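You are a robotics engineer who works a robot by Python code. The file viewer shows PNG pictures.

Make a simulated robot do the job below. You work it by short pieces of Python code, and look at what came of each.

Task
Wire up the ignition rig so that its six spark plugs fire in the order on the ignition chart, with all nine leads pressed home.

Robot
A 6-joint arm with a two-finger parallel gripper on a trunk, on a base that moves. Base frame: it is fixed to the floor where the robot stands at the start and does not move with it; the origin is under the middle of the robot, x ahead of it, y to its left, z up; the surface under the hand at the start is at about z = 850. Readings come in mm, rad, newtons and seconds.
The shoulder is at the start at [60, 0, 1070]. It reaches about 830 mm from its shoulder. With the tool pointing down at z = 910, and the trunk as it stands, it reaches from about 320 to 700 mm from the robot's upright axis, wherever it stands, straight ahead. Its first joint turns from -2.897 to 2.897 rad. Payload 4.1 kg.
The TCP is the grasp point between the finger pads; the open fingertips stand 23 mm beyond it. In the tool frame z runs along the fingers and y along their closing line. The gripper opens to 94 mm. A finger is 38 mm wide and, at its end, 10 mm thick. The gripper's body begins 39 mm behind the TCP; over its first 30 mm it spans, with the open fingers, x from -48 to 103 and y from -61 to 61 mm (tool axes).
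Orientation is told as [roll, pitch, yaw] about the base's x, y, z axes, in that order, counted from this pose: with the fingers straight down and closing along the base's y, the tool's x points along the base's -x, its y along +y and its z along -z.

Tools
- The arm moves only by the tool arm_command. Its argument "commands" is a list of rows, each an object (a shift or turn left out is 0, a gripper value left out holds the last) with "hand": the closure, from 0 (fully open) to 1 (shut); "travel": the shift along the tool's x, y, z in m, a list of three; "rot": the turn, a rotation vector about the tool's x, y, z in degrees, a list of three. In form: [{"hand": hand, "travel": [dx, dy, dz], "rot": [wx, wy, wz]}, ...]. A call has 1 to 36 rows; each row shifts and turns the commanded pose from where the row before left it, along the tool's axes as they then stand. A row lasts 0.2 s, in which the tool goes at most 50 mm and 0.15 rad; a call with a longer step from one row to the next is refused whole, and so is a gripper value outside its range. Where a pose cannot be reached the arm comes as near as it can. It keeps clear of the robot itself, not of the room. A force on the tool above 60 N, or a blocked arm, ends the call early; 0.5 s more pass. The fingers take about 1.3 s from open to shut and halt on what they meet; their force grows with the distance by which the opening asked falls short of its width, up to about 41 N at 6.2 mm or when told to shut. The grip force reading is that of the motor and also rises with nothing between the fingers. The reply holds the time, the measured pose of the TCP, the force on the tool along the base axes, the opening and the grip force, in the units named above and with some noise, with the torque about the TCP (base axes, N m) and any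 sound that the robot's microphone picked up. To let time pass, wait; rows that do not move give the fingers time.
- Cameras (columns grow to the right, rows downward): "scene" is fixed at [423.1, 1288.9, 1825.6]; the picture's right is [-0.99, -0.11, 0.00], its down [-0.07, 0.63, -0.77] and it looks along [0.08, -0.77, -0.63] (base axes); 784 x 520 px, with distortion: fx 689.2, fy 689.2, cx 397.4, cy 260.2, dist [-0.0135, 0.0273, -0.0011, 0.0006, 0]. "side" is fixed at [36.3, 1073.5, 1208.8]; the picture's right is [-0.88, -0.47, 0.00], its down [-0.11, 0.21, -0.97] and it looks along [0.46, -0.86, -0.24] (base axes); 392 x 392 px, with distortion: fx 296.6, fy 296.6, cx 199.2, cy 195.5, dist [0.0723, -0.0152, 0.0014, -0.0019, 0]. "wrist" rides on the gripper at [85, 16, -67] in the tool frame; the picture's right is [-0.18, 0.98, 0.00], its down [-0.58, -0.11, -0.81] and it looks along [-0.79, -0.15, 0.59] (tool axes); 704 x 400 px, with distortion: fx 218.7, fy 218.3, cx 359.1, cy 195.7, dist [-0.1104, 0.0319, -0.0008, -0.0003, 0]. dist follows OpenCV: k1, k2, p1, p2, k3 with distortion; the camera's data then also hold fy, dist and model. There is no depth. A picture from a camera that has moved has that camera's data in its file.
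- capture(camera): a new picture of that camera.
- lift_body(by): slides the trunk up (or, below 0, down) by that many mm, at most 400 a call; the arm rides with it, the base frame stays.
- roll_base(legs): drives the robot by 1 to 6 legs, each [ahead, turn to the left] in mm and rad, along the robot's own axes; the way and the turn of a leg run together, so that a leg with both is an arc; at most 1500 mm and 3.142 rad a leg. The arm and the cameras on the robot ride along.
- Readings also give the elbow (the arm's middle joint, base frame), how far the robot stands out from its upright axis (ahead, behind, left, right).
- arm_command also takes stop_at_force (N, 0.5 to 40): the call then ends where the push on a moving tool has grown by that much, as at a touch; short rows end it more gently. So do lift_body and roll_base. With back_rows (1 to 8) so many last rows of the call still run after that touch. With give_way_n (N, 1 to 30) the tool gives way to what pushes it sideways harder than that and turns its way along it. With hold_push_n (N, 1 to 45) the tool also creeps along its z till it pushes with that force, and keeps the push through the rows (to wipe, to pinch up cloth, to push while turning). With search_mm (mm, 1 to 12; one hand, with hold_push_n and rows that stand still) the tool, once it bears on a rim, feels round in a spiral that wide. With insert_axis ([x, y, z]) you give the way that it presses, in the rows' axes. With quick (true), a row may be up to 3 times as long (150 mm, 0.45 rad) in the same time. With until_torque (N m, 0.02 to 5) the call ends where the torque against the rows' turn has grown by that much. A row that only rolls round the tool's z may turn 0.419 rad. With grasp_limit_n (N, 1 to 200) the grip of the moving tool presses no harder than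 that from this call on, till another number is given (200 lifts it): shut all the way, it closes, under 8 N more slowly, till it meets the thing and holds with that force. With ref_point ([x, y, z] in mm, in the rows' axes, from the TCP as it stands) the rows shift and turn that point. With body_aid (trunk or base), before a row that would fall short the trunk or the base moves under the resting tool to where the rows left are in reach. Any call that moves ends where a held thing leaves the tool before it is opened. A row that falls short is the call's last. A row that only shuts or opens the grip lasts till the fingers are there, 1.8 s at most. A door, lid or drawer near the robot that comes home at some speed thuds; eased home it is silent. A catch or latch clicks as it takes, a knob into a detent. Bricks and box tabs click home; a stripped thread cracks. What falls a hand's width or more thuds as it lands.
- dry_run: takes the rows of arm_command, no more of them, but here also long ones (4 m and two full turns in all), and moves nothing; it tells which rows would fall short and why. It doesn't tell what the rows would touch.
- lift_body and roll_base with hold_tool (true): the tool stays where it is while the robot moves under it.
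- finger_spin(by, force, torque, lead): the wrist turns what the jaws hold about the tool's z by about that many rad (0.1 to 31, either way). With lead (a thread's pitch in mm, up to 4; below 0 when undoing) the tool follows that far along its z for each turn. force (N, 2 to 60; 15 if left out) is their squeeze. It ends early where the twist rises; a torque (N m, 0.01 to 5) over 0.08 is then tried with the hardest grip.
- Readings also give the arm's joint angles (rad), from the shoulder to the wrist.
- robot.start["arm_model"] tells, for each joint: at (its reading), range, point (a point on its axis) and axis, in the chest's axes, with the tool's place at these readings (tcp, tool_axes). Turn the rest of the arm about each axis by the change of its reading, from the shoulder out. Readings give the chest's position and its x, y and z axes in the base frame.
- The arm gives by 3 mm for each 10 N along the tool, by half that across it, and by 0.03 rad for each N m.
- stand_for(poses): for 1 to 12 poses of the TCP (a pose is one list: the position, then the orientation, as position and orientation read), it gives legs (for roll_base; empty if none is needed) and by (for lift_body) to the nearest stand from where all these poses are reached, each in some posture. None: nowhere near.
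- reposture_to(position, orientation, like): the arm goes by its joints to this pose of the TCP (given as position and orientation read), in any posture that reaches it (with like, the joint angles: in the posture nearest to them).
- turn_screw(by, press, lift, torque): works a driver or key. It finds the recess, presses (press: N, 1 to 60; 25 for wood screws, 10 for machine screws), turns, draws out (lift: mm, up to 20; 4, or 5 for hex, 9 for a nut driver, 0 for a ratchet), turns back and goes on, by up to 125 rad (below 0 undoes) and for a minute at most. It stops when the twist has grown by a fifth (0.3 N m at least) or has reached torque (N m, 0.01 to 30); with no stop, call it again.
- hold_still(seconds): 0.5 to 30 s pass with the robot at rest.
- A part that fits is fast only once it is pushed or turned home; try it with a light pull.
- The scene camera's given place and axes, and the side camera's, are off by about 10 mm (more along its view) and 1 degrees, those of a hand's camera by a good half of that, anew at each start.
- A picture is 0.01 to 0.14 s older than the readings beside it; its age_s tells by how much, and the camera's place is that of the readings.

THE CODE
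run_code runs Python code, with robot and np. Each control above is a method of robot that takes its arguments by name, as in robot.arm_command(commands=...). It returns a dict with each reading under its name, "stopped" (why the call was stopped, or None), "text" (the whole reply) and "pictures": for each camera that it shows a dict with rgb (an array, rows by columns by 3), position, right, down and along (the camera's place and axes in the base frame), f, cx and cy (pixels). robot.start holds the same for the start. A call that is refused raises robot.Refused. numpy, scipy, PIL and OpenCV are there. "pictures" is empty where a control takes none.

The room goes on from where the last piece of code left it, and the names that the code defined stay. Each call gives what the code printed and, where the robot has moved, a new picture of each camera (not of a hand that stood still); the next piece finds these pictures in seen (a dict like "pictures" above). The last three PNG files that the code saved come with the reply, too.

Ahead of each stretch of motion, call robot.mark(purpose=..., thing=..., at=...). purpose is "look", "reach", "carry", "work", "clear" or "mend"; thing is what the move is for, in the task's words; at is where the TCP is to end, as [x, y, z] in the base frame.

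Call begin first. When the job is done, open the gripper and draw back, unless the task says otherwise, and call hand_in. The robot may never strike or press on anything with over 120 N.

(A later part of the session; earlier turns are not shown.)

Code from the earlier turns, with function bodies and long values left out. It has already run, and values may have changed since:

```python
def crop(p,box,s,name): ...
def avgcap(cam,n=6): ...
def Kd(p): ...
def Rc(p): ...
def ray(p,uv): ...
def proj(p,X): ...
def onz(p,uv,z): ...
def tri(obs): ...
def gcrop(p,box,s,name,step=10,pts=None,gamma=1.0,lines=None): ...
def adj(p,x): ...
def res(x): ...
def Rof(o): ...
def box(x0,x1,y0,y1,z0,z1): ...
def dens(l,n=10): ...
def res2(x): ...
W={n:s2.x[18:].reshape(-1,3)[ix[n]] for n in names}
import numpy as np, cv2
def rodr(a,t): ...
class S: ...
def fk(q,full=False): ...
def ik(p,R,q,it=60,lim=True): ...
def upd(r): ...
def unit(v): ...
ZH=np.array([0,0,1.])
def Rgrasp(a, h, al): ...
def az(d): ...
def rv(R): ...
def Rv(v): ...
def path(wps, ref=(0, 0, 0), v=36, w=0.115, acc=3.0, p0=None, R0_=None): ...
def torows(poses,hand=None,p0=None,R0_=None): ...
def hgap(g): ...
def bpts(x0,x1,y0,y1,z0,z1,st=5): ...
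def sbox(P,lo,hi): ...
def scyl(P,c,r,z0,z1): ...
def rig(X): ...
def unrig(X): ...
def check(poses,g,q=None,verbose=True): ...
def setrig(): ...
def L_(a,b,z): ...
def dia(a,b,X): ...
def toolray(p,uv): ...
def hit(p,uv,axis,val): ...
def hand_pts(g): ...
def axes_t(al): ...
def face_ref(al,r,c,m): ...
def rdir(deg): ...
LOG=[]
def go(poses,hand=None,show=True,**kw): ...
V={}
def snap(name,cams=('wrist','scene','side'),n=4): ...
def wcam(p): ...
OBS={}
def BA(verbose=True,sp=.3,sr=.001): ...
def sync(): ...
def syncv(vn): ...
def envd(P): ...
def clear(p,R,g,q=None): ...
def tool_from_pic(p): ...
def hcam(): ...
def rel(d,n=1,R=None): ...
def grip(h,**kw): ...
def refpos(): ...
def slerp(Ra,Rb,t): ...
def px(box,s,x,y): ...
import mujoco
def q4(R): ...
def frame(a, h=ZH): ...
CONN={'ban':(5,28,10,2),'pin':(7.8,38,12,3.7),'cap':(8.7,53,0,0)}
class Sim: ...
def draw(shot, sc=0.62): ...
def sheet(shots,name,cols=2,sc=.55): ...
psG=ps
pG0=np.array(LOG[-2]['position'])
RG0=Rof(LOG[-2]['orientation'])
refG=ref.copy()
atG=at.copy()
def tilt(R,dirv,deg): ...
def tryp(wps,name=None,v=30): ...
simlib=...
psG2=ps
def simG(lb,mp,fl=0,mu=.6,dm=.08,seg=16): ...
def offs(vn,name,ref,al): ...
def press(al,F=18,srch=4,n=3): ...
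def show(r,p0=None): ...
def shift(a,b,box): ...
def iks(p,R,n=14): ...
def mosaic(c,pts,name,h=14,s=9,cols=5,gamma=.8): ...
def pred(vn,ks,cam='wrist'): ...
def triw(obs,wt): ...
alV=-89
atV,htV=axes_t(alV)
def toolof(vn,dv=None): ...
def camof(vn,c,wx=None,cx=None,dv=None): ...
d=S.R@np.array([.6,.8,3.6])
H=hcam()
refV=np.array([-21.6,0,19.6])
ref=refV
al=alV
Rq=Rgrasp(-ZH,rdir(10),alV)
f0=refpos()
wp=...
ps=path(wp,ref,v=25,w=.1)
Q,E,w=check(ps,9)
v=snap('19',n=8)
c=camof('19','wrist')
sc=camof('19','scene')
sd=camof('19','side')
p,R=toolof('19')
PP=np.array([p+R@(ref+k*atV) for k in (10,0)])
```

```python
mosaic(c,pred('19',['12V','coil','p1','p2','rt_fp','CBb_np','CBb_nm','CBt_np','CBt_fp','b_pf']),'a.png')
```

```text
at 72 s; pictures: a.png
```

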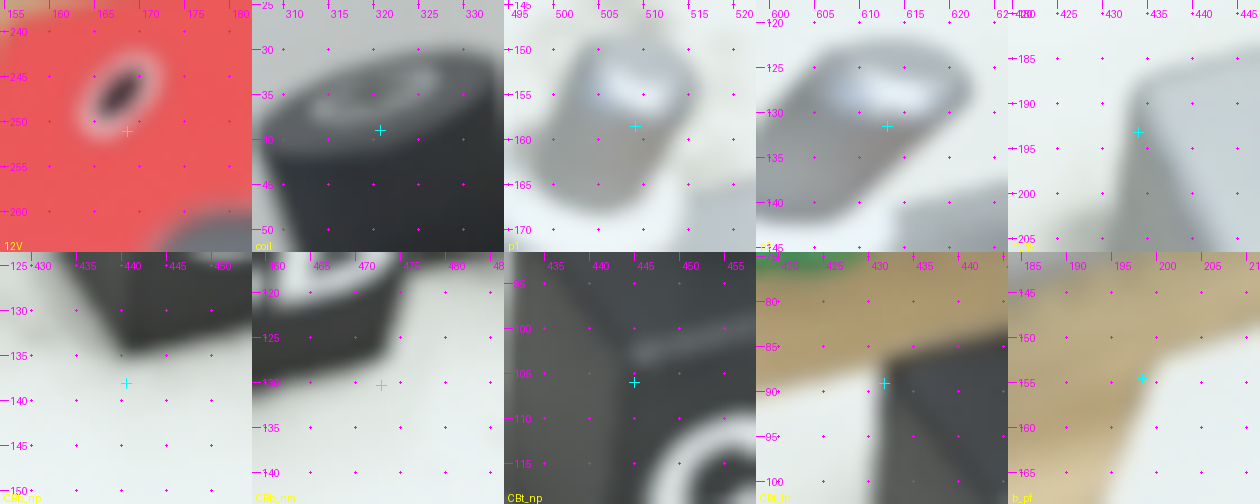

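```python
OBS[('19','wrist')]={'12V':(167.7,247,.4),'coil':(320.2,34.7,.5),'p1':(509.3,153.7,.8),'p2':(615,126.5,1),'rt_fp':(433.5,187.7),'CBb_np':(440.7,135.3),'CBb_nm':(473.3,127.3),'CBt_np':(444.7,103),'CBt_fp':(431.3,86.7),'b_pf':(199.7,153,1)}
BA(False,sp=1.2,sr=.004); print(S.dv['19']*[1,1,1,57.3,57.3,57.3],{n:(proj(camof('19','wrist'),W[n])-o[:2]).round(1).tolist() for n,o in OBS[('19','wrist')].items()})
T=offs('19','minus',ref,al); print(tool_from_pic(V['19']['wrist'])[0]-S.p, toolof('19')[1]@atV)
print({k:(d*[1,1,1,57.3,57.3,57.3]).round(2).tolist() for k,d in S.dv.items()})
```

```text
cost 102.1 n 760 wx [ 5.52 -1.74 10.82 -0.25  0.12  0.03] cam in tool [ 76.21  20.81 -58.91]
[-1.69  0.3  -1.72  0.06  0.06  0.15] {'12V': [0.1, 0.1], 'coil': [0.0, 0.1], 'p1': [-0.2, -0.6], 'p2': [-0.4, -0.6], 'rt_fp': [0.1, 1.0], 'CBb_np': [-0.2, 0.1], 'CBb_nm': [-0.2, 0.4], 'CBt_np': [0.3, -0.1], 'CBt_fp': [0.4, -0.4], 'b_pf': [-1.1, -0.7]}
minus along 14.98  toward hand -0.53  y -3.75 | tool(fit)-reading [-1.69  0.3  -1.72]
[-0.64  0.77 -0.75] [-0.01  0.   -1.  ]
{'0': [1.26, -0.2, -0.12, -0.07, 0.02, -0.02], '1': [-0.08, -0.16, -0.57, -0.13, 0.21, -0.07], '15': [0.08, -0.03, 0.93, -0.06, 0.07, -0.08], '16': [0.84, -0.29, 0.53, -0.02, -0.02, -0.09], '19': [-1.69, 0.3, -1.72, 0.06, 0.06, 0.15], '2': [-0.24, -0.98, 1.26, 0.02, -0.09, -0.04], '4': [-0.01, -0.19, 0.15, 0.01, 0.07, 0.09], '5': [-0.7, 0.84, -0.19, -0.03, 0.22, 0.07], '6': [-0.18, 0.42, 0.03, -0.01, -0.03, 0.04], '7': [0.55, 0.03, -0.57, 0.07, 0.05, -0.02], '8': [-0.19, 0.28, -0.15, 0.1, -0.04, -0.04]}
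at 72 s; pictures: none, as the robot has not moved
```

```python
def cmd(rows,**kw):
    p0=S.p.copy(); r=robot.arm_command(commands=rows,**kw); upd(r); LOG.append(r); sync(); show(r,p0); return r
def tr(v): return {'travel':(np.array(v,float)/1000).tolist()}
def enter(T,al,pin):
    # T: hole minus plug face, tool axes
    at,_=axes_t(al); d=T@at; lat=T-at*d; p0=S.p.copy(); free=max(d-pin-2.5,0)
    rows=[tr(lat*.6+at*free*.4),tr(lat*.4+at*free*.6)]; n=int(np.ceil((d-free+1)/1.8)); rows+=[tr(at*(d-free+1)/n)]*n
    r=cmd(rows,stop_at_force=5); S.left=d-(S.p-p0)@(S.R@at); print('left to home %.1f'%S.left); return r
def home(al,F=18,n=10):
    at,_=axes_t(al); p0=S.p.copy(); r=cmd([tr(at*2.5)]*n,stop_at_force=F); S.left-=(S.p-p0)@(S.R@at); print('left %.1f'%S.left,'heard',r.get('heard')); return r
def pull(al,d=4.5):
    at,_=axes_t(al); return cmd([tr(-at*d/2)]*2+[{},{}])
robot.mark(purpose='work',thing='green lead',at=(W['minus']-Rq@ref).tolist())
r=enter(T,al,10)
if S.left<6.5:
    r=home(al)
```

```text
t 73.5 moved [ 0.25  1.56 -1.1 ] F [ 0.25 -0.87  1.9 ] M [-0.04 -0.03 -0.02] gap 9.1 ["stopped in row 3: the force on the tool changed by as much as was asked; the commanded pose now lies on the row's line, as far along as the tool got"]
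left to home 13.9
at 74 s; pictures: scene, wrist, side
```

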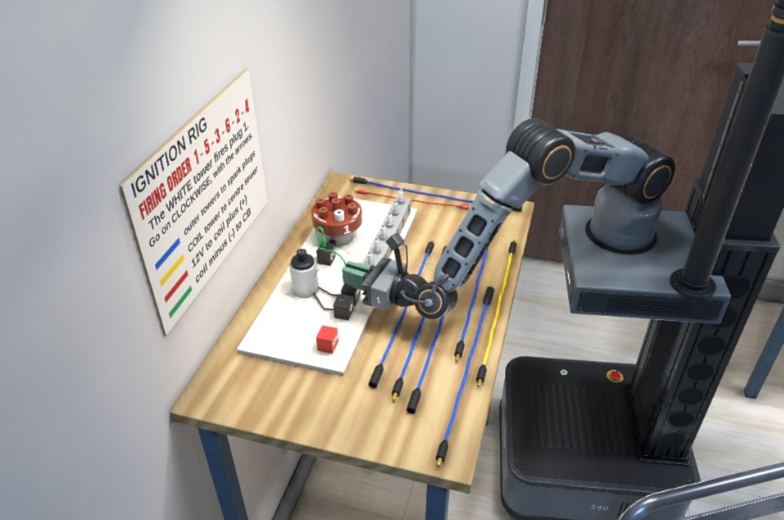

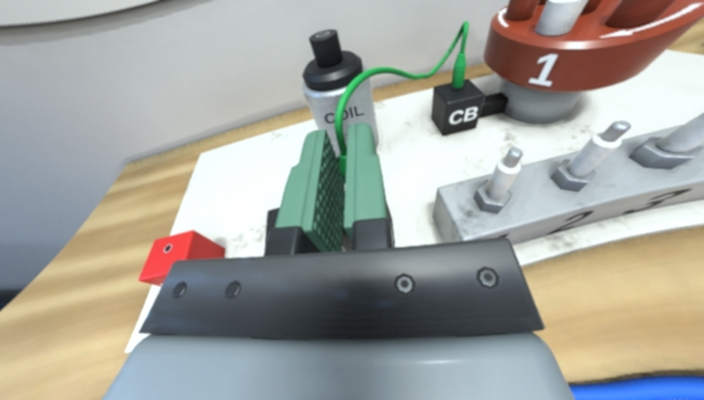

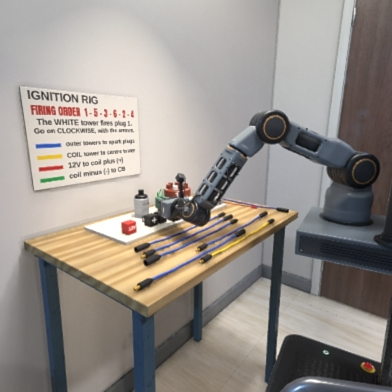

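```python
print(S.R.T@(S.p-V['19']['p']))
r=cmd([tr(-atV*1.2+np.array([0,-.6,-.4])),tr(np.array([0,-1.6,-.6]))])
r=press(al,F=22,srch=4)
print('from hover (tool axes)',S.R.T@(S.p-V['19']['p']),r.get('heard'))
```

```text
[-1.09 -1.59 -0.01]
t 74.1 moved [-0.77  3.42 -0.7 ] F [-0.08 -0.12 -0.3 ] M [0.01 0.03 0.  ] gap 9.1 []
moved [ -1.64  -0.48 -11.  ] F [-3.09 -1.53  2.7 ] M [0.0, 0.04, -0.02] gap 9.0 t 78.8
mean force: [-0.53, -0.68, 8.23]
joints allow a turn about the tool's z of: [3.491, -2.443]
the tool went since the first touch: [-2.3, -0.9, -12.0]
heard: snap
stopped in row 3: it sank and bears again, or is held from two sides; the commanded pose is now the measured one
from hover (tool axes) [-12.61  -4.18  -3.53] snap
at 79 s; pictures: scene, wrist, side
```

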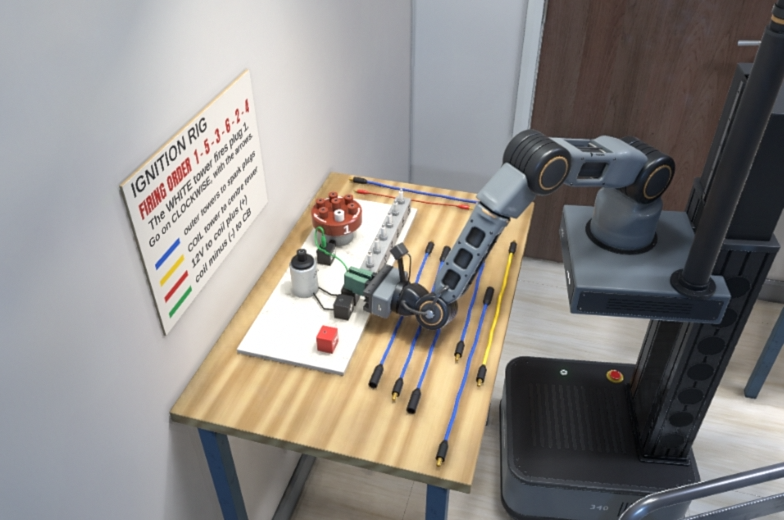

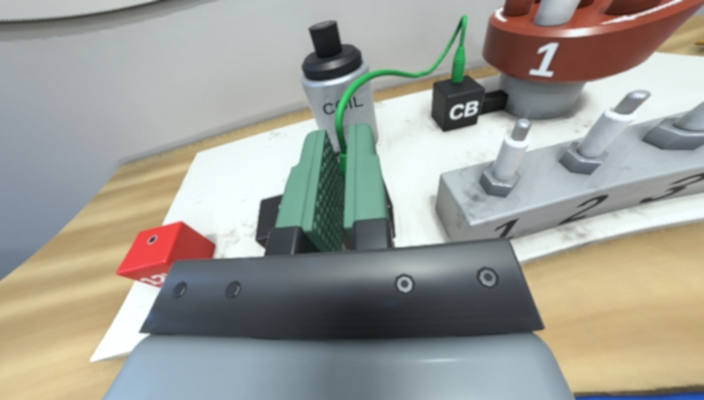

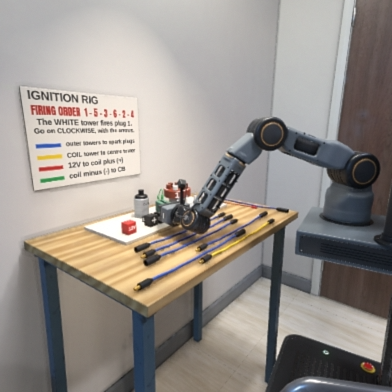

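```python
r=pull(al,5)
S.done.add('minus')
simlib2=simlib.replace("def step(s,t): mujoco.mj_step(s.m,s.d,int(t/.002))",'''def step(s,t):
        if not hasattr(s,'ji'):
            js=[j for j in range(s.m.njnt) if s.m.jnt_type[j]==1]; s.ji=np.array([s.m.jnt_qposadr[j]+np.array([1,2,3,0]) for j in js])
            nm=[mujoco.mj_id2name(s.m,mujoco.mjtObj.mjOBJ_BODY,s.m.jnt_bodyid[j]) for j in js]; ln=[n.split('_')[0] if '_' in n else n[:-1] for n in nm]
            s.yl=np.array([s.L[l]['h']/s.L[l].get('ry',1e-6)*(.5 if n.endswith('_0') or n[-1]=='B' else 1) for l,n in zip(ln,nm)])
        for k in range(max(1,int(round(t/.01)))):
            mujoco.mj_step(s.m,s.d,5)
            q0=Rot.from_quat(s.m.qpos_spring[s.ji]); e=(q0.inv()*Rot.from_quat(s.d.qpos[s.ji])).as_rotvec(); e[:,0]*=s.tw; a=np.linalg.norm(e,axis=1)+1e-12
            if (a>s.yl).any(): s.m.qpos_spring[s.ji]=(q0*Rot.from_rotvec(e*(np.maximum(0,a-s.yl)/a)[:,None])).as_quat()
    tw=1''').replace("return copy.copy(s.d),s.m.geom_conaffinity.copy(),","return copy.copy(s.d),(s.m.geom_conaffinity.copy(),s.m.qpos_spring.copy()),").replace("s.m.geom_conaffinity[:]=st[1];","s.m.geom_conaffinity[:],s.m.qpos_spring[:]=st[1];")
exec(simlib2)
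def simG(lb,ry,mp=100,mu=.8,dm=.1):
    sm=Sim({'G':dict(P=[(-178,80,855),(-179.5,-157,855)],ends=('ban','ban'),r=1.6,lb=lb,mp=mp,rho=.03,ry=ry)},seg=16,mu=mu,dm=dm)
    sm.hand(pG0,RG0,9); sm.grab('GA',refG-28*atG,atG); sm.run(psG); sm.step(1.2); P,o=sm.line('G'); a=o[1].mean(0); ap=P[P[:,2].argmax()]
    sm.run(psG2); sm.step(1); print(lb,ry,'hang',a,ap,'laid',sm.line('G')[1][1].mean(0),sm.end('GB')[1]); return sm
print('real: hang (-169,185,914) (-204,213,1127) laid (-152,149,902)')
sims=[simG(*pr) for pr in [(70,25),(80,40),(90,60),(110,100),(80,80),(130,200)]]
sheet([s_.shot() for s_ in sims],'a.png',2,.5)
```

```text
t 79.6 moved [0.17 0.84 0.7 ] F [-3.31 -0.85 -7.2 ] M [ 0.    0.22 -0.1 ] gap 9.0 ['mean force: [-2.63, -0.75, -7.33]']
real: hang (-169,185,914) (-204,213,1127) laid (-152,149,902)
70 25 hang [-183.57  195.45  874.98] [-221.1   222.53 1108.  ] laid [-177.56  133.29  866.78] [-0.63  0.46 -0.63]
80 40 hang [-177.62  172.74  874.79] [-221.1   222.53 1108.  ] laid [-184.41  121.28  863.49] [-0.56  0.68 -0.48]
90 60 hang [-173.75  164.68  874.56] [-221.1   222.53 1108.  ] laid [-198.5    75.89  865.26] [-0.82  0.15 -0.56]
110 100 hang [-165.56  178.94  874.87] [-221.1   222.53 1108.  ] laid [-192.32   99.23  874.72] [-0.81  0.42 -0.41]
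80 80 hang [-194.32  146.8   872.63] [-221.1   222.53 1108.  ] laid [-176.49  158.47  857.9 ] [-0.96 -0.22 -0.17]
130 200 hang [-171.5   180.93  874.83] [-221.1   222.53 1108.  ] laid [-175.31  122.25  871.43] [-0.56  0.7  -0.45]
at 80 s; pictures: scene, wrist, side, a.png
```

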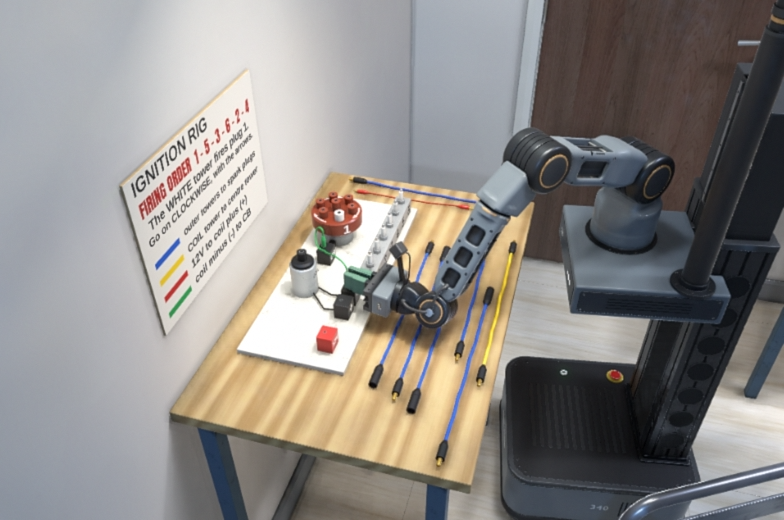

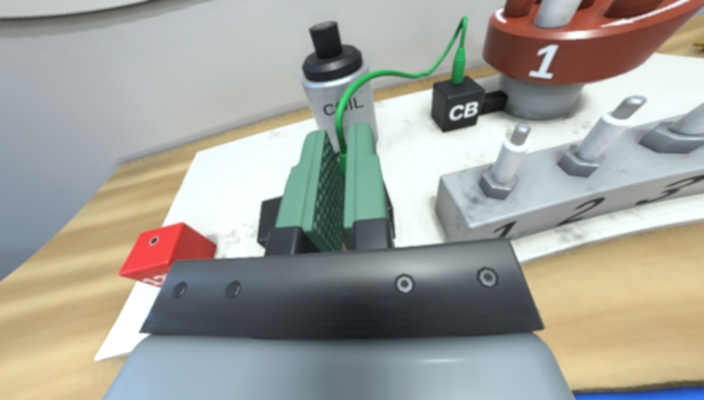

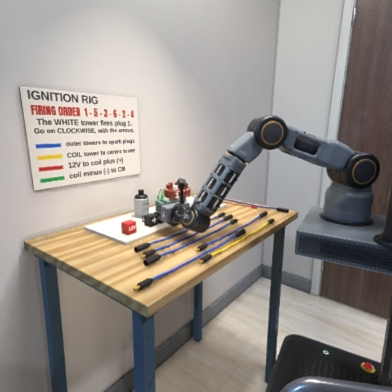

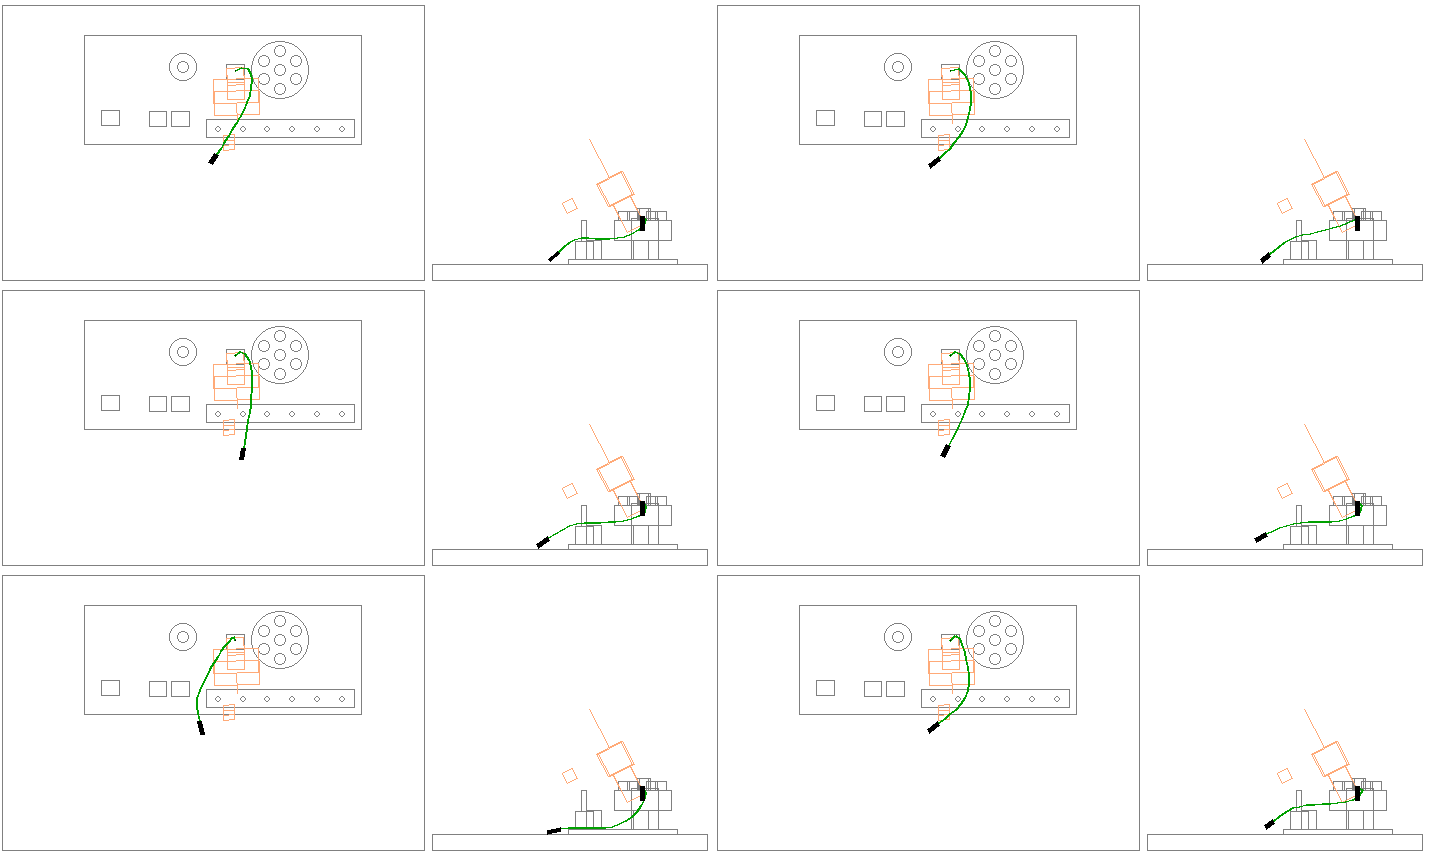

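```python
i0=simlib2.index("            q0=Rot.from_quat(s.m.qpos_spring"); i1=simlib2.index("    tw=1")
simlib3=simlib2[:i0]+'''            if not hasattr(s,'qp'): s.qp=np.zeros((len(s.ji),3))
            q=Rot.from_quat(s.d.qpos[s.ji]).as_rotvec(); e=q-s.qp; a=np.linalg.norm(e,axis=1)+1e-12
            s.qp+=e*(np.maximum(0,a-s.yl)/a+.01/s.tau)[:,None]; s.m.qpos_spring[s.ji]=Rot.from_rotvec(s.qp*s.phi).as_quat()
    phi=.7; tau=1e9
'''+simlib2[i1:]
simlib3=simlib3.replace("s.m.qpos_spring.copy()),","s.qp.copy()),").replace("s.m.geom_conaffinity[:],s.m.qpos_spring[:]=st[1];","s.m.geom_conaffinity[:]=st[1][0]; s.qp=st[1][1].copy();")
exec(simlib3)
def simG(lb,ry,phi,tau=1e9,mp=100,mu=.8,dm=.15):
    sm=Sim({'G':dict(P=[(-178,80,855),(-179.5,-157,855)],ends=('ban','ban'),r=1.6,lb=lb,mp=mp,rho=.03,ry=ry)},seg=16,mu=mu,dm=dm); sm.phi=phi; sm.tau=tau
    sm.hand(pG0,RG0,9); sm.grab('GA',refG-28*atG,atG); sm.run(psG); sm.step(1.2); P,o=sm.line('G'); a=o[1].mean(0); ap=P[P[:,2].argmax()]
    sm.run(psG2); sm.step(1); print(lb,ry,phi,tau,'hang',a,ap,'laid',sm.line('G')[1][1].mean(0),sm.end('GB')[1]); return sm
sims=[simG(*pr) for pr in [(75,100,.5),(90,150,.75),(110,300,.85),(70,1e-6,.6,2),(80,1e-6,.8,4),(66,1e-6,.3,1)]]
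sheet([s_.shot() for s_ in sims],'a.png',2,.5)
```

```text
75 100 0.5 1000000000.0 hang [-167.47  183.6   910.95] [-213.52  217.21 1120.8 ] laid [-109.4   154.59  866.1 ] [-0.95  0.32  0.02]
90 150 0.75 1000000000.0 hang [-164.4   183.49  907.46] [-212.63  217.08 1120.18] laid [-144.68  107.14  899.11] [-0.97  0.24 -0.03]
110 300 0.85 1000000000.0 hang [-160.42  181.67  909.5 ] [-212.74  217.32 1120.36] laid [-144.13  109.15  900.56] [-0.97  0.25  0.01]
70 1e-06 0.6 2 hang [-175.6   194.68  905.3 ] [-212.5   217.53 1120.28] laid [-144.7   144.15  898.31] [-0.95  0.29 -0.09]
80 1e-06 0.8 4 hang [-163.31  189.77  918.3 ] [-200.2   211.15 1123.72] laid [-144.73  142.19  898.8 ] [-0.97  0.23 -0.06]
66 1e-06 0.3 1 hang [-175.17  188.6   908.59] [-213.55  217.04 1120.75] laid [-122.59  152.99  865.99] [-1. -0.  0.]
at 80 s; pictures: a.png
```

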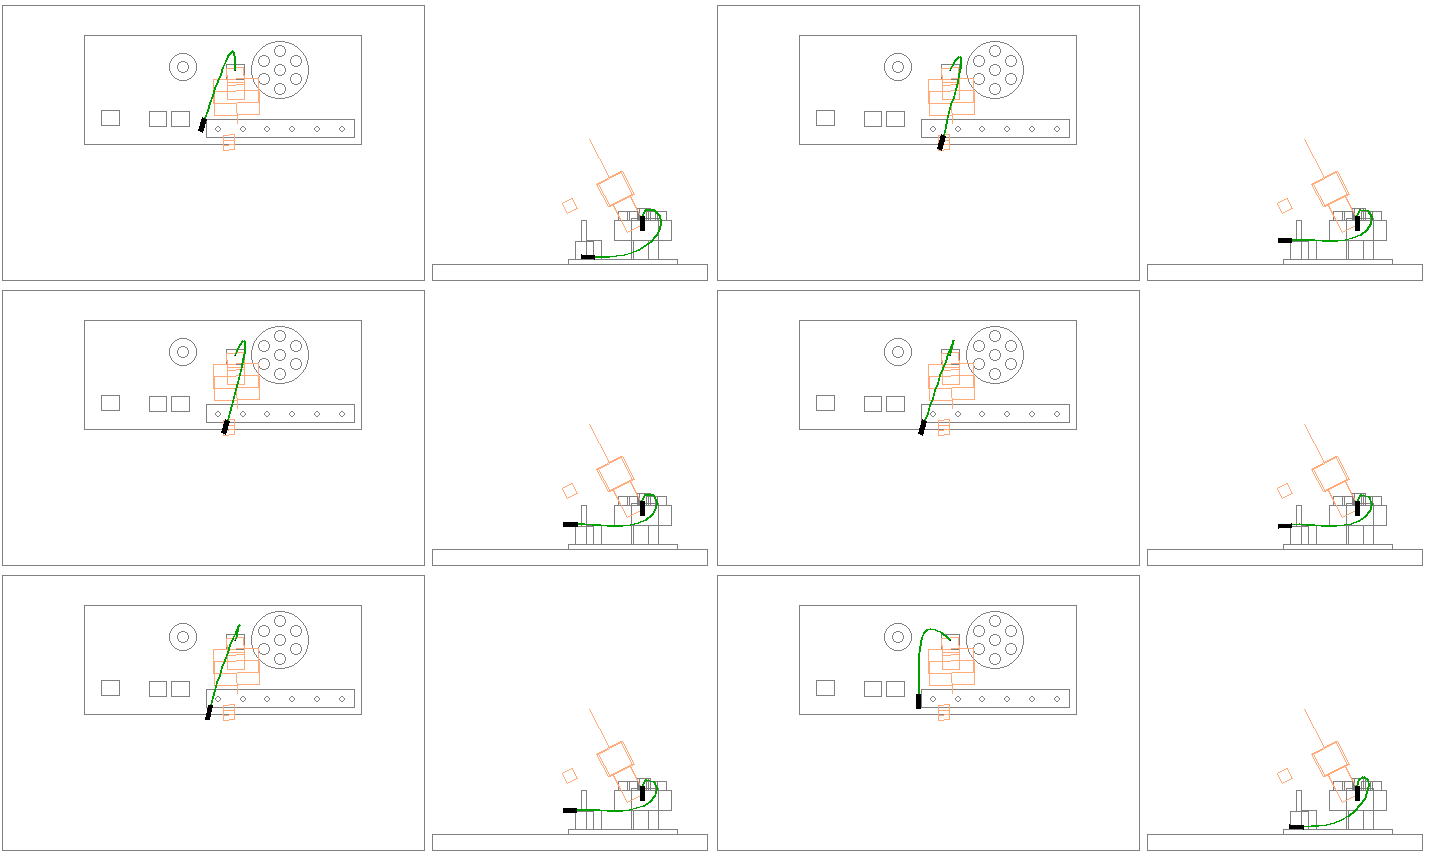

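```python
sc0=camof('0','scene'); c15=camof('15','wrist'); c16=camof('16','wrist')
gcrop(V['16']['wrist'],(490,70,704,215),5,'a.png',step=10)
def leadline(c,col,p0,p1,z,n=20):
    # trace a coloured lead between two pixels of the scene picture
    img=c['rgb'].astype(float); p0=np.array(p0,float);p1=np.array(p1,float); d=unit(p1-p0); nrm=np.array([-d[1],d[0]]); out=[p0]
    m={'b':img[...,2]-img[...,0],'y':(img[...,1]-img[...,2])-70,'r':img[...,0]-img[...,1]-45}[col].clip(0).astype(np.float32)
    for t in np.linspace(0,1,n)[1:-1]:
        s=np.linspace(-7,7,29); q=p0+(p1-p0)*t+s[:,None]*nrm; w=cv2.remap(m,q[None,:,0].astype(np.float32),q[None,:,1].astype(np.float32),1)[0]**2
        out.append((q*w[:,None]).sum(0)/w.sum())
    return rig(onz(c,np.array(out+[p1]),z))
o=OBS[('0','scene')]
LN={n:leadline(sc0,'b',o[n+'pinn'],o[n+'capn'],856) for n in ['B1','B2','B3','B4','B5','B6']}
LN['Y']=leadline(sc0,'y',o['Ymn'],o['Ypn'],856)
for n,P in LN.items(): print(n,P[0],P[-1],np.linalg.norm(np.diff(P,axis=0),axis=1).sum())
```

```text
B1 [-213.14   -3.4   856.  ] [-208.71  351.29  856.  ] 354.9039826195996
B2 [-254.58  374.18  856.  ] [-252.12   18.75  856.  ] 355.6213840648287
B3 [-292.39   34.85  856.  ] [-290.7   390.06  856.  ] 355.35523802437575
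B4 [-343.68  249.21  856.  ] [-338.92 -106.47  856.  ] 355.8522002210781
B5 [-363.81  489.21  856.  ] [-370.87  131.02  856.  ] 358.4392047027425
B6 [  11.03 -252.87  856.  ] [-346.28 -242.59  856.  ] 358.3393954424737
Y [-396.91  -55.63  856.  ] [-396.67  301.45  856.  ] 357.25404250829445
at 80 s; pictures: a.png
```

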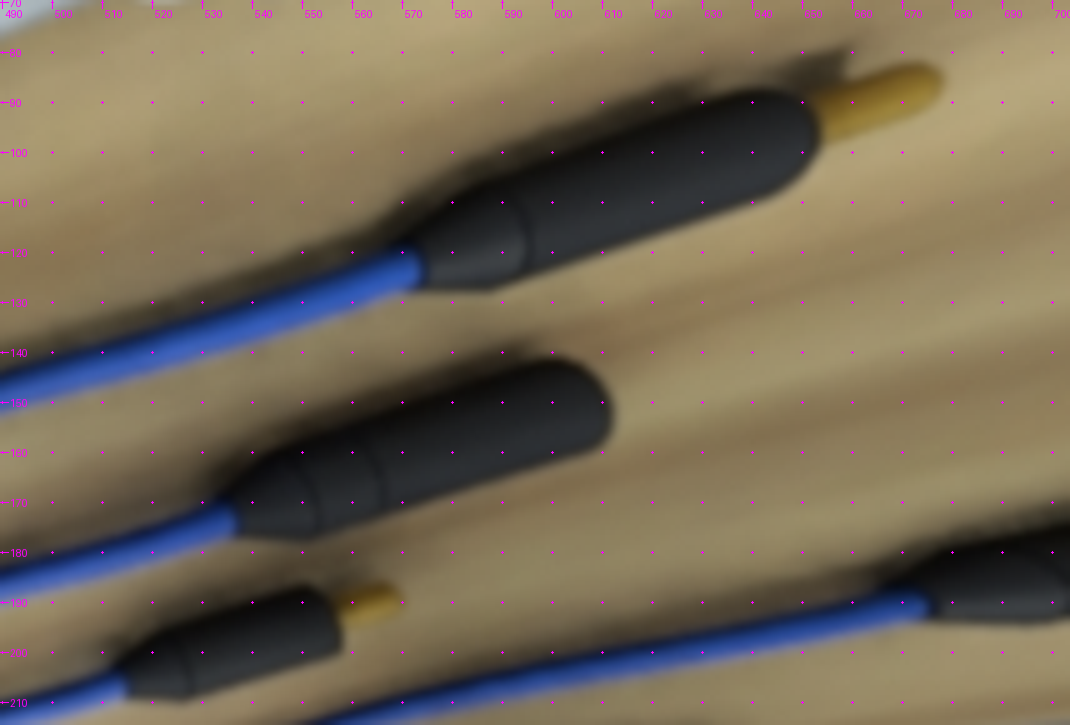

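```python
X=rig(onz(c16,np.array([(571,123),(643,99),(675,86.5)]),858.5)); print(X,np.linalg.norm(np.diff(X,axis=0),axis=1))
def rd3(v): return S.Rr@unit(v)
ALP=32; refP=face_ref(ALP,7.8,0,-2); atP,htP=axes_t(ALP); print(refP)
def HT(n,lb=95,**k): 
    d=dict(P=LN[n].copy(),ends=('pin','pin' if n=='Y' else 'cap'),r=3.7,lb=lb,mp=100,rho=.06,L=356.); d.update(k); return d
def mksim(leads,phi=.7,tau=3,mu=.8):
    sm=Sim(leads,seg=20,mu=mu,dm=.15); sm.phi=phi; sm.tau=tau; sm.hand(S.p+[0,0,600],S.R,15); sm.step(.02); return sm
aB=rd3((X[2]-X[0])*[1,1,0]); faceB=unrig(X[1]); faceB[2]=858.3
Rpk=Rgrasp(aB,ZH,ALP); ppk=faceB-Rpk@refP
print(clear(ppk,Rpk,30),iks(ppk,Rpk))
def Rtow(h): return Rgrasp(-ZH,rdir(h),ALP)
def inserted(sm,T,Rt,ref,g=26):
    sm.run([(W[T]+[0,0,z]-Rt@ref,Rt) for z in (18,18,18,14,10,6,2,0,0,0,0,0,0,0)]); sm.held=None
    p=W[T]-Rt@ref; sm.hand(p,Rt,g); sm.run([(p-Rt[:,2]*z,Rt) for z in (0,10,30,60,90,120)]); sm.step(1)
Rt=Rtow(-50); print(clear(W['T6']-Rt@refP,Rt,15),iks(W['T6']-Rt@refP,Rt))
def Rdir(a,h): return Rgrasp(rd3(a),rd3(h),ALP)
f0=faceB
CAND={'a':[(f0+[0,0,50],Rpk),(unrig([-160,-70,990]),Rdir([.5,-.8,-.35],[-.1,-.5,.8])),(unrig([-80,-35,1000]),Rdir([.35,-.3,-.9],[-.5,-.85,0])),(W['T6']+[0,0,22],Rt)],
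      'b':[(f0+[0,0,50],Rpk),(unrig([-190,-120,1020]),Rdir([.3,-.9,-.2],[-.2,-.3,.9])),(unrig([-100,-70,1020]),Rdir([.55,-.3,-.75],[-.4,-.9,0])),(W['T6']+[0,0,22],Rt)]}
shots=[]
for k,wp in CAND.items():
    ps=path(wp,refP,v=34,w=.125,p0=ppk,R0_=Rpk); check(ps,15,iks(ppk,Rpk)[0])
    for lb in (80,120):
        sm=mksim({'B1':HT('B1',lb)}); sm.hand(ppk,Rpk,15); sm.grab('B1A',refP-38*atP,atP); sm.run(ps); inserted(sm,'T6',Rt,refP); shots.append(sm.shot()); print(k,lb,sm.end('B1B'))
sheet(shots,'a.png',2,.55)
```

```text
[[-212.57    1.07  858.5 ]
 [-214.22  -38.56  858.5 ]
 [-213.3   -50.57  858.5 ]] [39.66 12.05]
[-2.77  0.   34.25]
[(-0.0, 'finger', 'table'), (11.4, 'body', 'table'), (100.4, 'cam', 'p2')] [array([-0.41,  0.94,  1.58, -0.8 ,  1.41, -0.51]), array([-0.41,  0.94,  1.58,  2.34, -1.41,  2.63])]
[(6.6, 'finger', 'T6'), (60.6, 'body', 'T5'), (49.6, 'cam', 'p5')] [array([ 0.08,  0.67,  1.49,  0.65,  0.67, -1.24]), array([ 0.08,  0.67,  1.49, -2.49, -0.67,  1.9 ])]
rows 24 ikerr 0.0 max dq 0.33 qmin [-0.41  0.26  1.48 -1.04  0.2  -1.44] qmax [ 0.08  0.92  2.05  0.61  1.47 -0.52] end [ 0.08  0.64  1.48  0.61  0.71 -1.2 ] {'finger': (5.6, 'table', 0), 'body': (17.1, 'table', 0), 'cam': (70.2, 'p5', 23), 'arm': (40.6, 'p1', 0)}
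a 80 (array([-183.26,  236.9 ,  859.48]), array([-0.2 ,  0.98,  0.02]))
a 120 (array([-167.33,  232.41,  861.73]), array([-0.69,  0.72, -0.04]))
rows 26 ikerr 15.5 max dq 1.37 qmin [-0.41  0.11  1.48 -1.07  0.02 -3.  ] qmax [ 0.13  0.92  2.19  1.74  1.47 -0.48] end [ 0.08  0.64  1.48  0.61  0.71 -1.2 ] {'finger': (5.5, 'table', 0), 'body': (16.9, 'table', 0), 'cam': (70.2, 'p5', 25), 'arm': (40.5, 'p1', 0)}
b 80 (array([-204.68,  197.41,  859.2 ]), array([-0.36,  0.93,  0.04]))
b 120 (array([-189.6 ,  215.91,  859.7 ]), array([-0.79,  0.62, -0.  ]))
at 80 s; pictures: a.png
```

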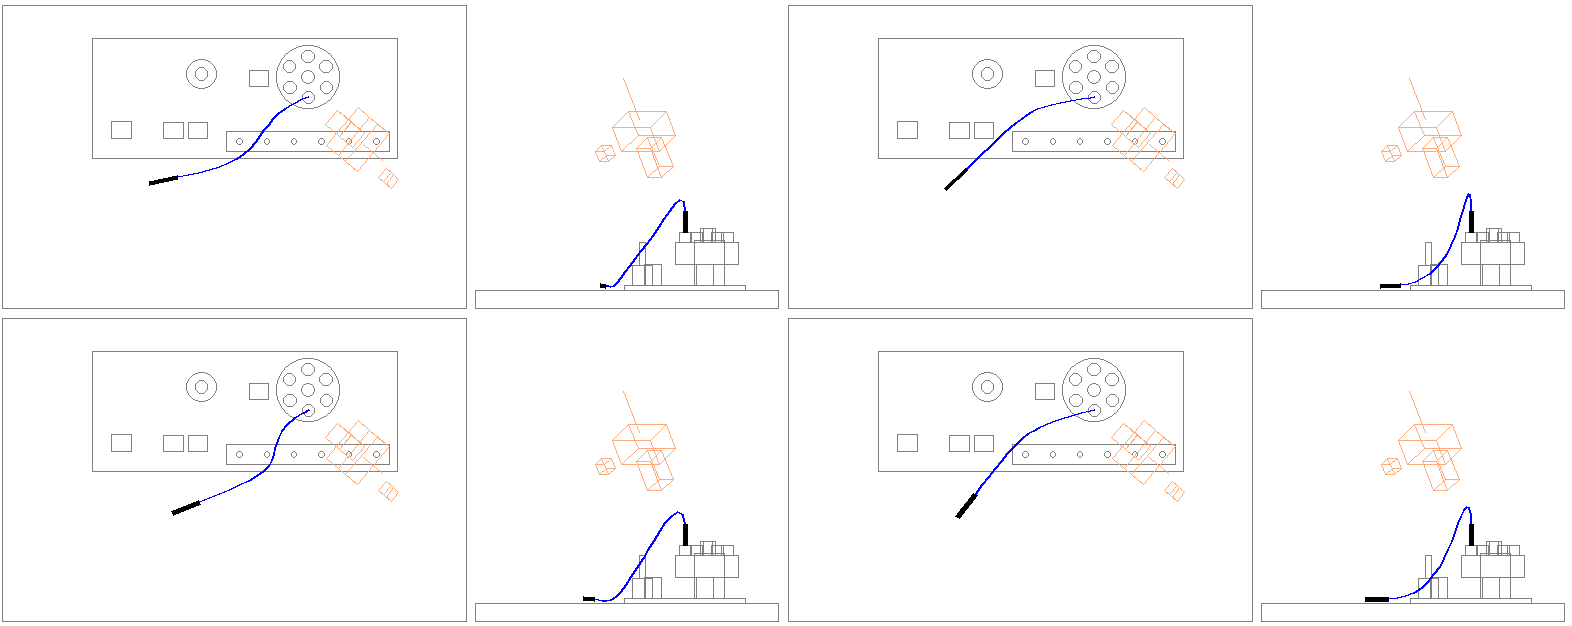

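```python
def touchdown(d,n=None,F=2.5):
    n=n or int(np.ceil(d/1.3)); return cmd([tr(S.R.T@(-ZH*d/n))]*n,stop_at_force=F)
sync()
wp=[(S.p-S.R[:,2]*38+[0,0,4],S.R),(unrig([-200,100,950]),slerp(S.R,Rpk,.55)),(ppk+[0,0,32],Rpk),(ppk+[0,0,4],Rpk)]
ps=[(S.p,S.R)]*2+path(wp,v=34,w=.13); Q,E,w=check(ps,28)
if E<1 and min(x[0] for x in w.values())>1:
    robot.mark(purpose='clear',thing='green lead',at=wp[0][0].tolist())
    robot.mark(purpose='reach',thing='blue lead',at=ppk.tolist())
    r=go(ps,[hgap(22)]*6+[hgap(32)]*(len(ps)-6)); r=touchdown(9)
    print('corner z',(S.p+S.R@[-19,0,23])[2])
    v=snap('20',('wrist',)); H=hcam(); gcrop(v['wrist'],(290,110,420,260),7,'a.png',pts=proj(H,np.array([refP,refP-28*atP,refP+12*atP])),gamma=.6)
```

```text
rows 19 ikerr 0.0 max dq 0.14 qmin [-0.75  0.82  1.49 -2.08  1.31 -0.56] qmax [-0.41  1.08  1.66 -0.79  1.46 -0.46] end [-0.41  0.93  1.58 -0.8   1.42 -0.52] {'finger': (4.0, 'table', 18), 'body': (14.7, 'board', 0), 'cam': (101.2, 'table', 0), 'arm': (10.7, 'table', 0)}
t 85.1 p [493.8  51.5 883.8] err [ 1.97 -0.15  1.  ] [-0.18 -0.46  0.24] F [ 0.1 -0.1  0.2] M [0.06, 0.0, 0.05] gap 31.9 gf 0.1 q [-0.41  0.93  1.58 -0.8   1.42 -0.52] cz 1069.6 | None ["joints allow a turn about the tool's z of: [3.491, -2.443]"]
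t 86.8 moved [-0.67  0.4  -6.4 ] F [ 0.2  -0.58  0.5 ] M [ 0.01  0.02 -0.02] gap 31.9 ["stopped in row 6: the force on the tool changed by as much as was asked; the commanded pose now lies on the row's line, as far along as the tool got"]
corner z 849.0972289138768
at 87 s; pictures: scene, wrist, side, a.png
```

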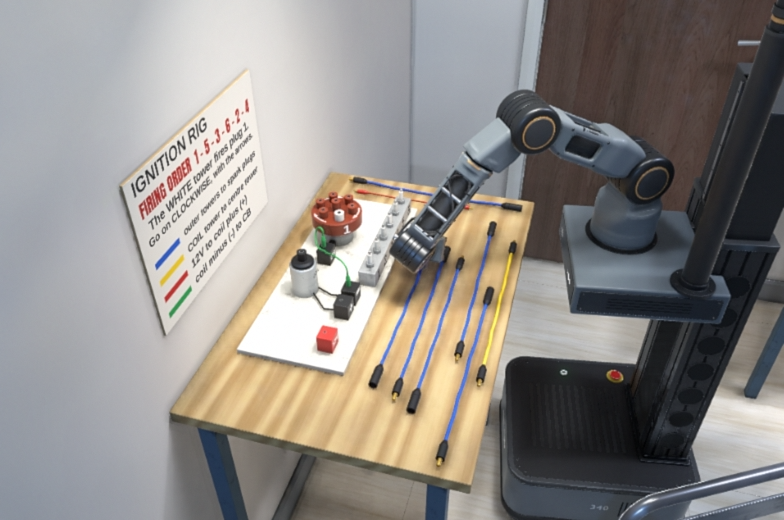

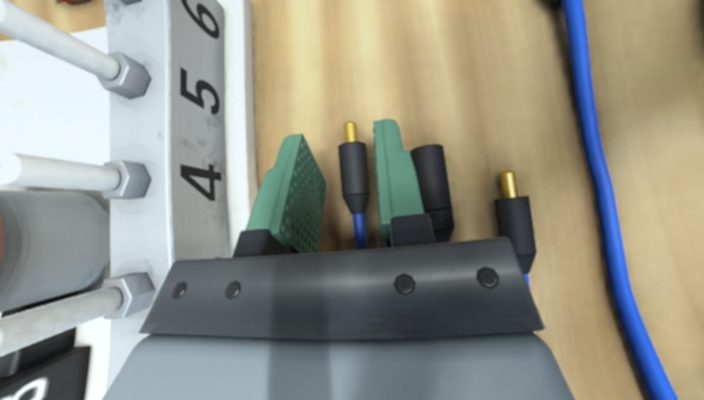

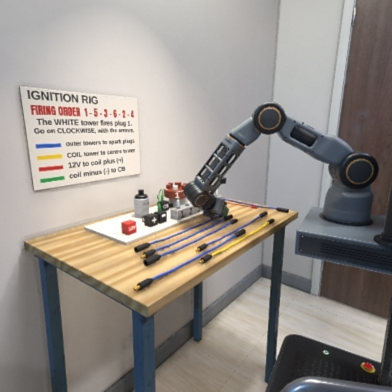

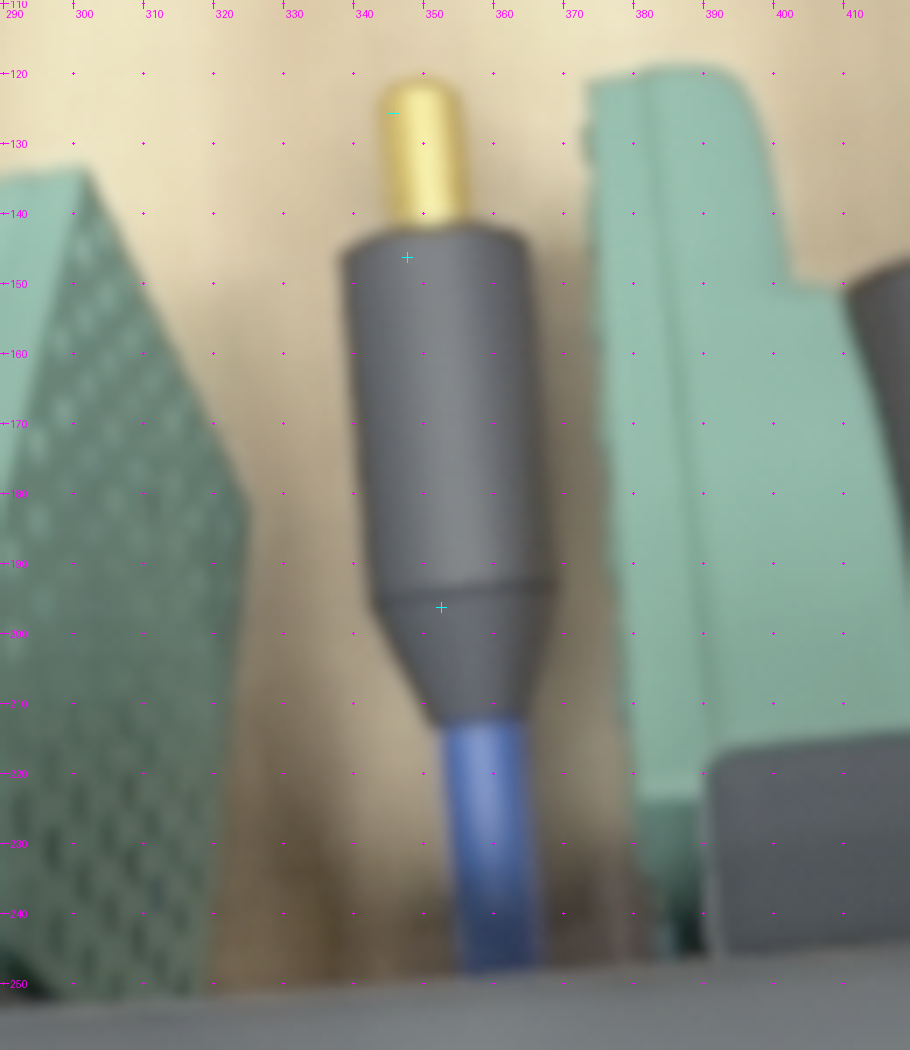

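```python
def onplane(H,uv,P0,n):
    d=ray(H,uv); o=H['position']; return o+d*((P0-o)@n)/(d@n)
refP0=face_ref(ALP,7.5,0,-2)
Xs=[onplane(H,uv,refP0,htP) for uv in [(349.5,120.5),(351.5,144.8),(355.8,194.2),(358.3,212.3)]]; print([round((x-refP0)@atP,1) for x in Xs],[round(x[1],1) for x in Xs])
r=grip(1.0); v=snap('21',('wrist',)); gcrop(v['wrist'],(300,110,400,220),6,'a.png',pts=proj(H,np.array([refP0,refP0-28*atP,refP0+12*atP])),gamma=.6)
sync(); ref=refP0+atP*.8; al=ALP; f0=refpos(); Rpk=S.R.copy()
Rt=Rtow(-50)
wp=[(f0+[0,0,45],slerp(Rpk,Rt,.05)),(unrig([-195,-105,1000]),slerp(Rpk,Rtow(-75),.6)),(unrig([-110,-65,1015]),slerp(Rpk,Rtow(-58),.92)),(W['T6']+[0,0,22],Rt)]
ps=path(wp,ref,v=34,w=.125); Q,E,w=check(ps,15)
shots=[]
for lb in (80,120):
    sm=mksim({'B1':HT('B1',lb)}); sm.hand(S.p,Rpk,15); sm.grab('B1A',ref-38*atP,atP); sm.run(ps); inserted(sm,'T6',Rt,ref); shots.append(sm.shot()); print(lb,sm.end('B1B'))
sheet(shots,'b.png',2,.5)
```

```text
[np.float64(14.8), np.float64(0.6), np.float64(-27.1), np.float64(-37.0)] [np.float64(2.4), np.float64(2.1), np.float64(1.8), np.float64(2.2)]
gap 14.3 gf 40.9 F [-0.1 -0.5  0.4] p [493.1  52.2 877.4] None []
rows 20 ikerr 0.0 max dq 0.13 qmin [-0.41  0.28  1.48 -0.8   0.71 -1.4 ] qmax [ 0.19  0.93  1.83  0.61  1.41 -0.51] end [ 0.08  0.63  1.48  0.61  0.71 -1.2 ] {'finger': (3.8, 'table', 0), 'body': (15.6, 'table', 0), 'cam': (71.1, 'p5', 19), 'arm': (40.0, 'p1', 0)}
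80 (array([-176.41,  182.83,  858.72]), array([0.06, 1.  , 0.08]))
120 (array([-146.73,  196.62,  864.68]), array([-0.84,  0.53, -0.11]))
at 88 s; pictures: scene, wrist, side, a.png, b.png
```

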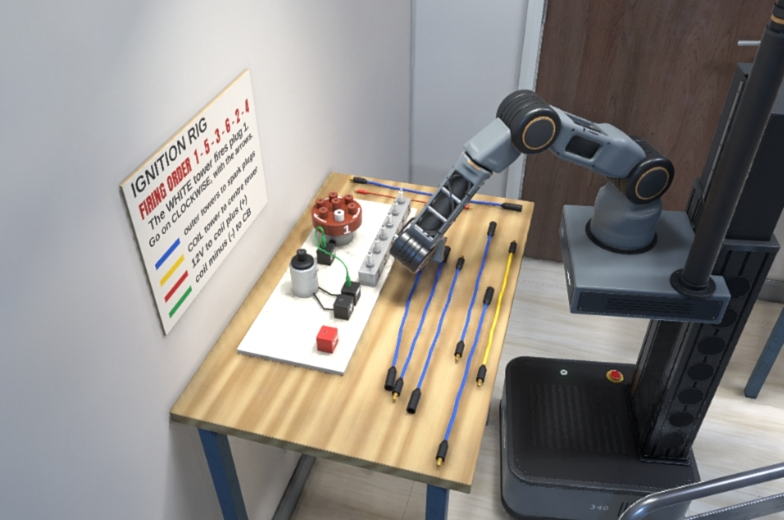

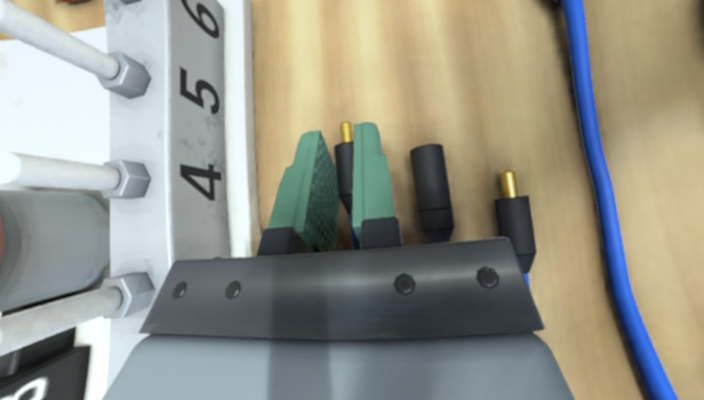

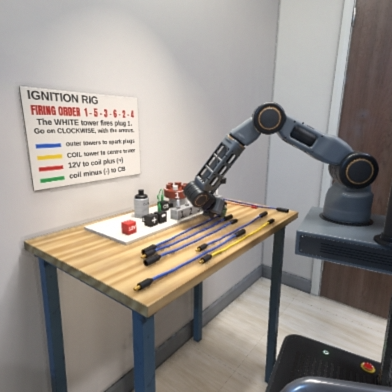

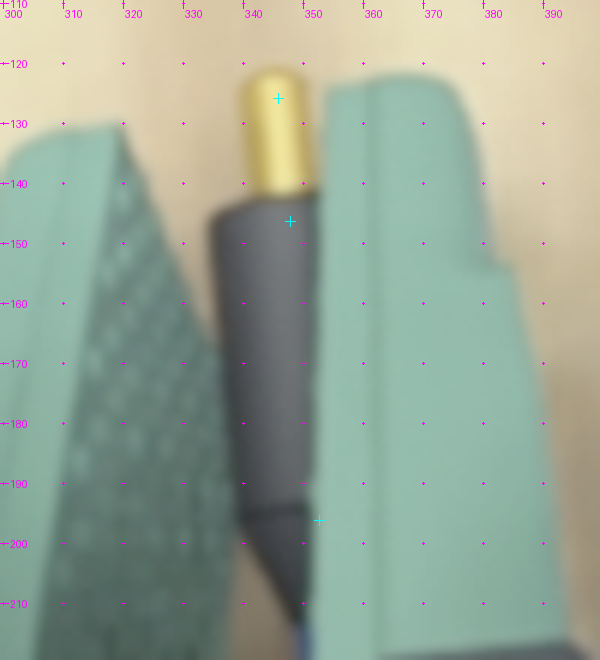

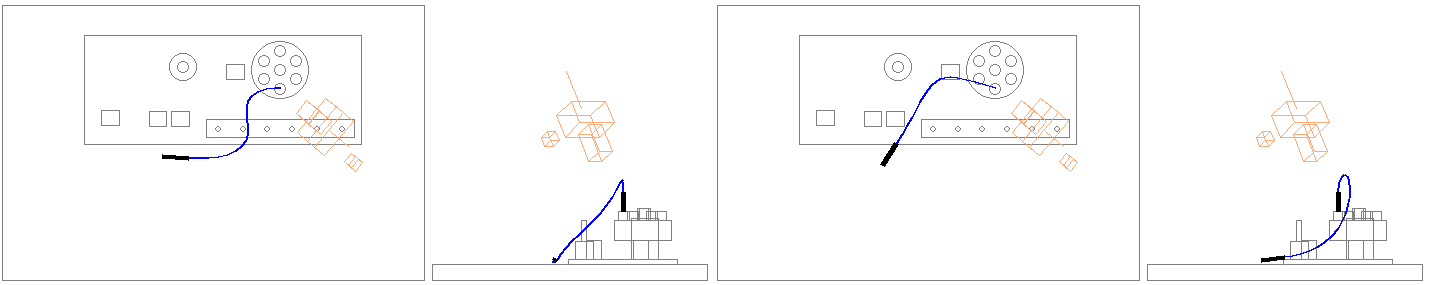

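```python
CONN['pin']=(7.5,38,14,3.2)
sc=camof('0','scene'); sc['rgb']=avgcap('scene')['rgb']
LN['B1']=np.array([LN['B1'][i]+[-30*(i/19)**1.3,0,0] for i in range(20)])
Rt=Rtow(-55)
wp=[(f0+[0,0,45],slerp(Rpk,Rt,.05)),(unrig([-200,-110,1000]),Rdir([.3,-.7,-.65],[-.1,-.7,.7])),(unrig([-115,-70,1015]),Rdir([.33,-.15,-.93],[-.45,-.9,0])),(W['T6']+[0,0,24],Rt)]
ps=path(wp,ref,v=34,w=.125); Q,E,w=check(ps,15)
shots=[]
for lb in (80,120):
    sm=mksim({'B1':HT('B1',lb)}); sm.hand(S.p,Rpk,15); sm.grab('B1A',ref-38*atP,atP); sm.run(ps); inserted(sm,'T6',Rt,ref); shots.append(sm.shot()); print(lb,sm.end('B1B'))
sheet(shots,'b.png',2,.5)
```

```text
rows 22 ikerr 0.0 max dq 0.22 qmin [-0.41  0.11  1.44 -0.8   0.45 -2.03] qmax [ 0.21  0.93  2.1   0.87  1.41 -0.51] end [ 0.1   0.65  1.44  0.62  0.78 -1.28] {'finger': (3.8, 'table', 0), 'body': (15.7, 'table', 0), 'cam': (71.3, 'p6', 21), 'arm': (39.8, 'p1', 0)}
80 (array([-212.12,  183.54,  859.08]), array([-0.36,  0.93,  0.05]))
120 (array([-191.89,  202.61,  859.7 ]), array([-0.88,  0.47, -0.  ]))
at 88 s; pictures: b.png
```

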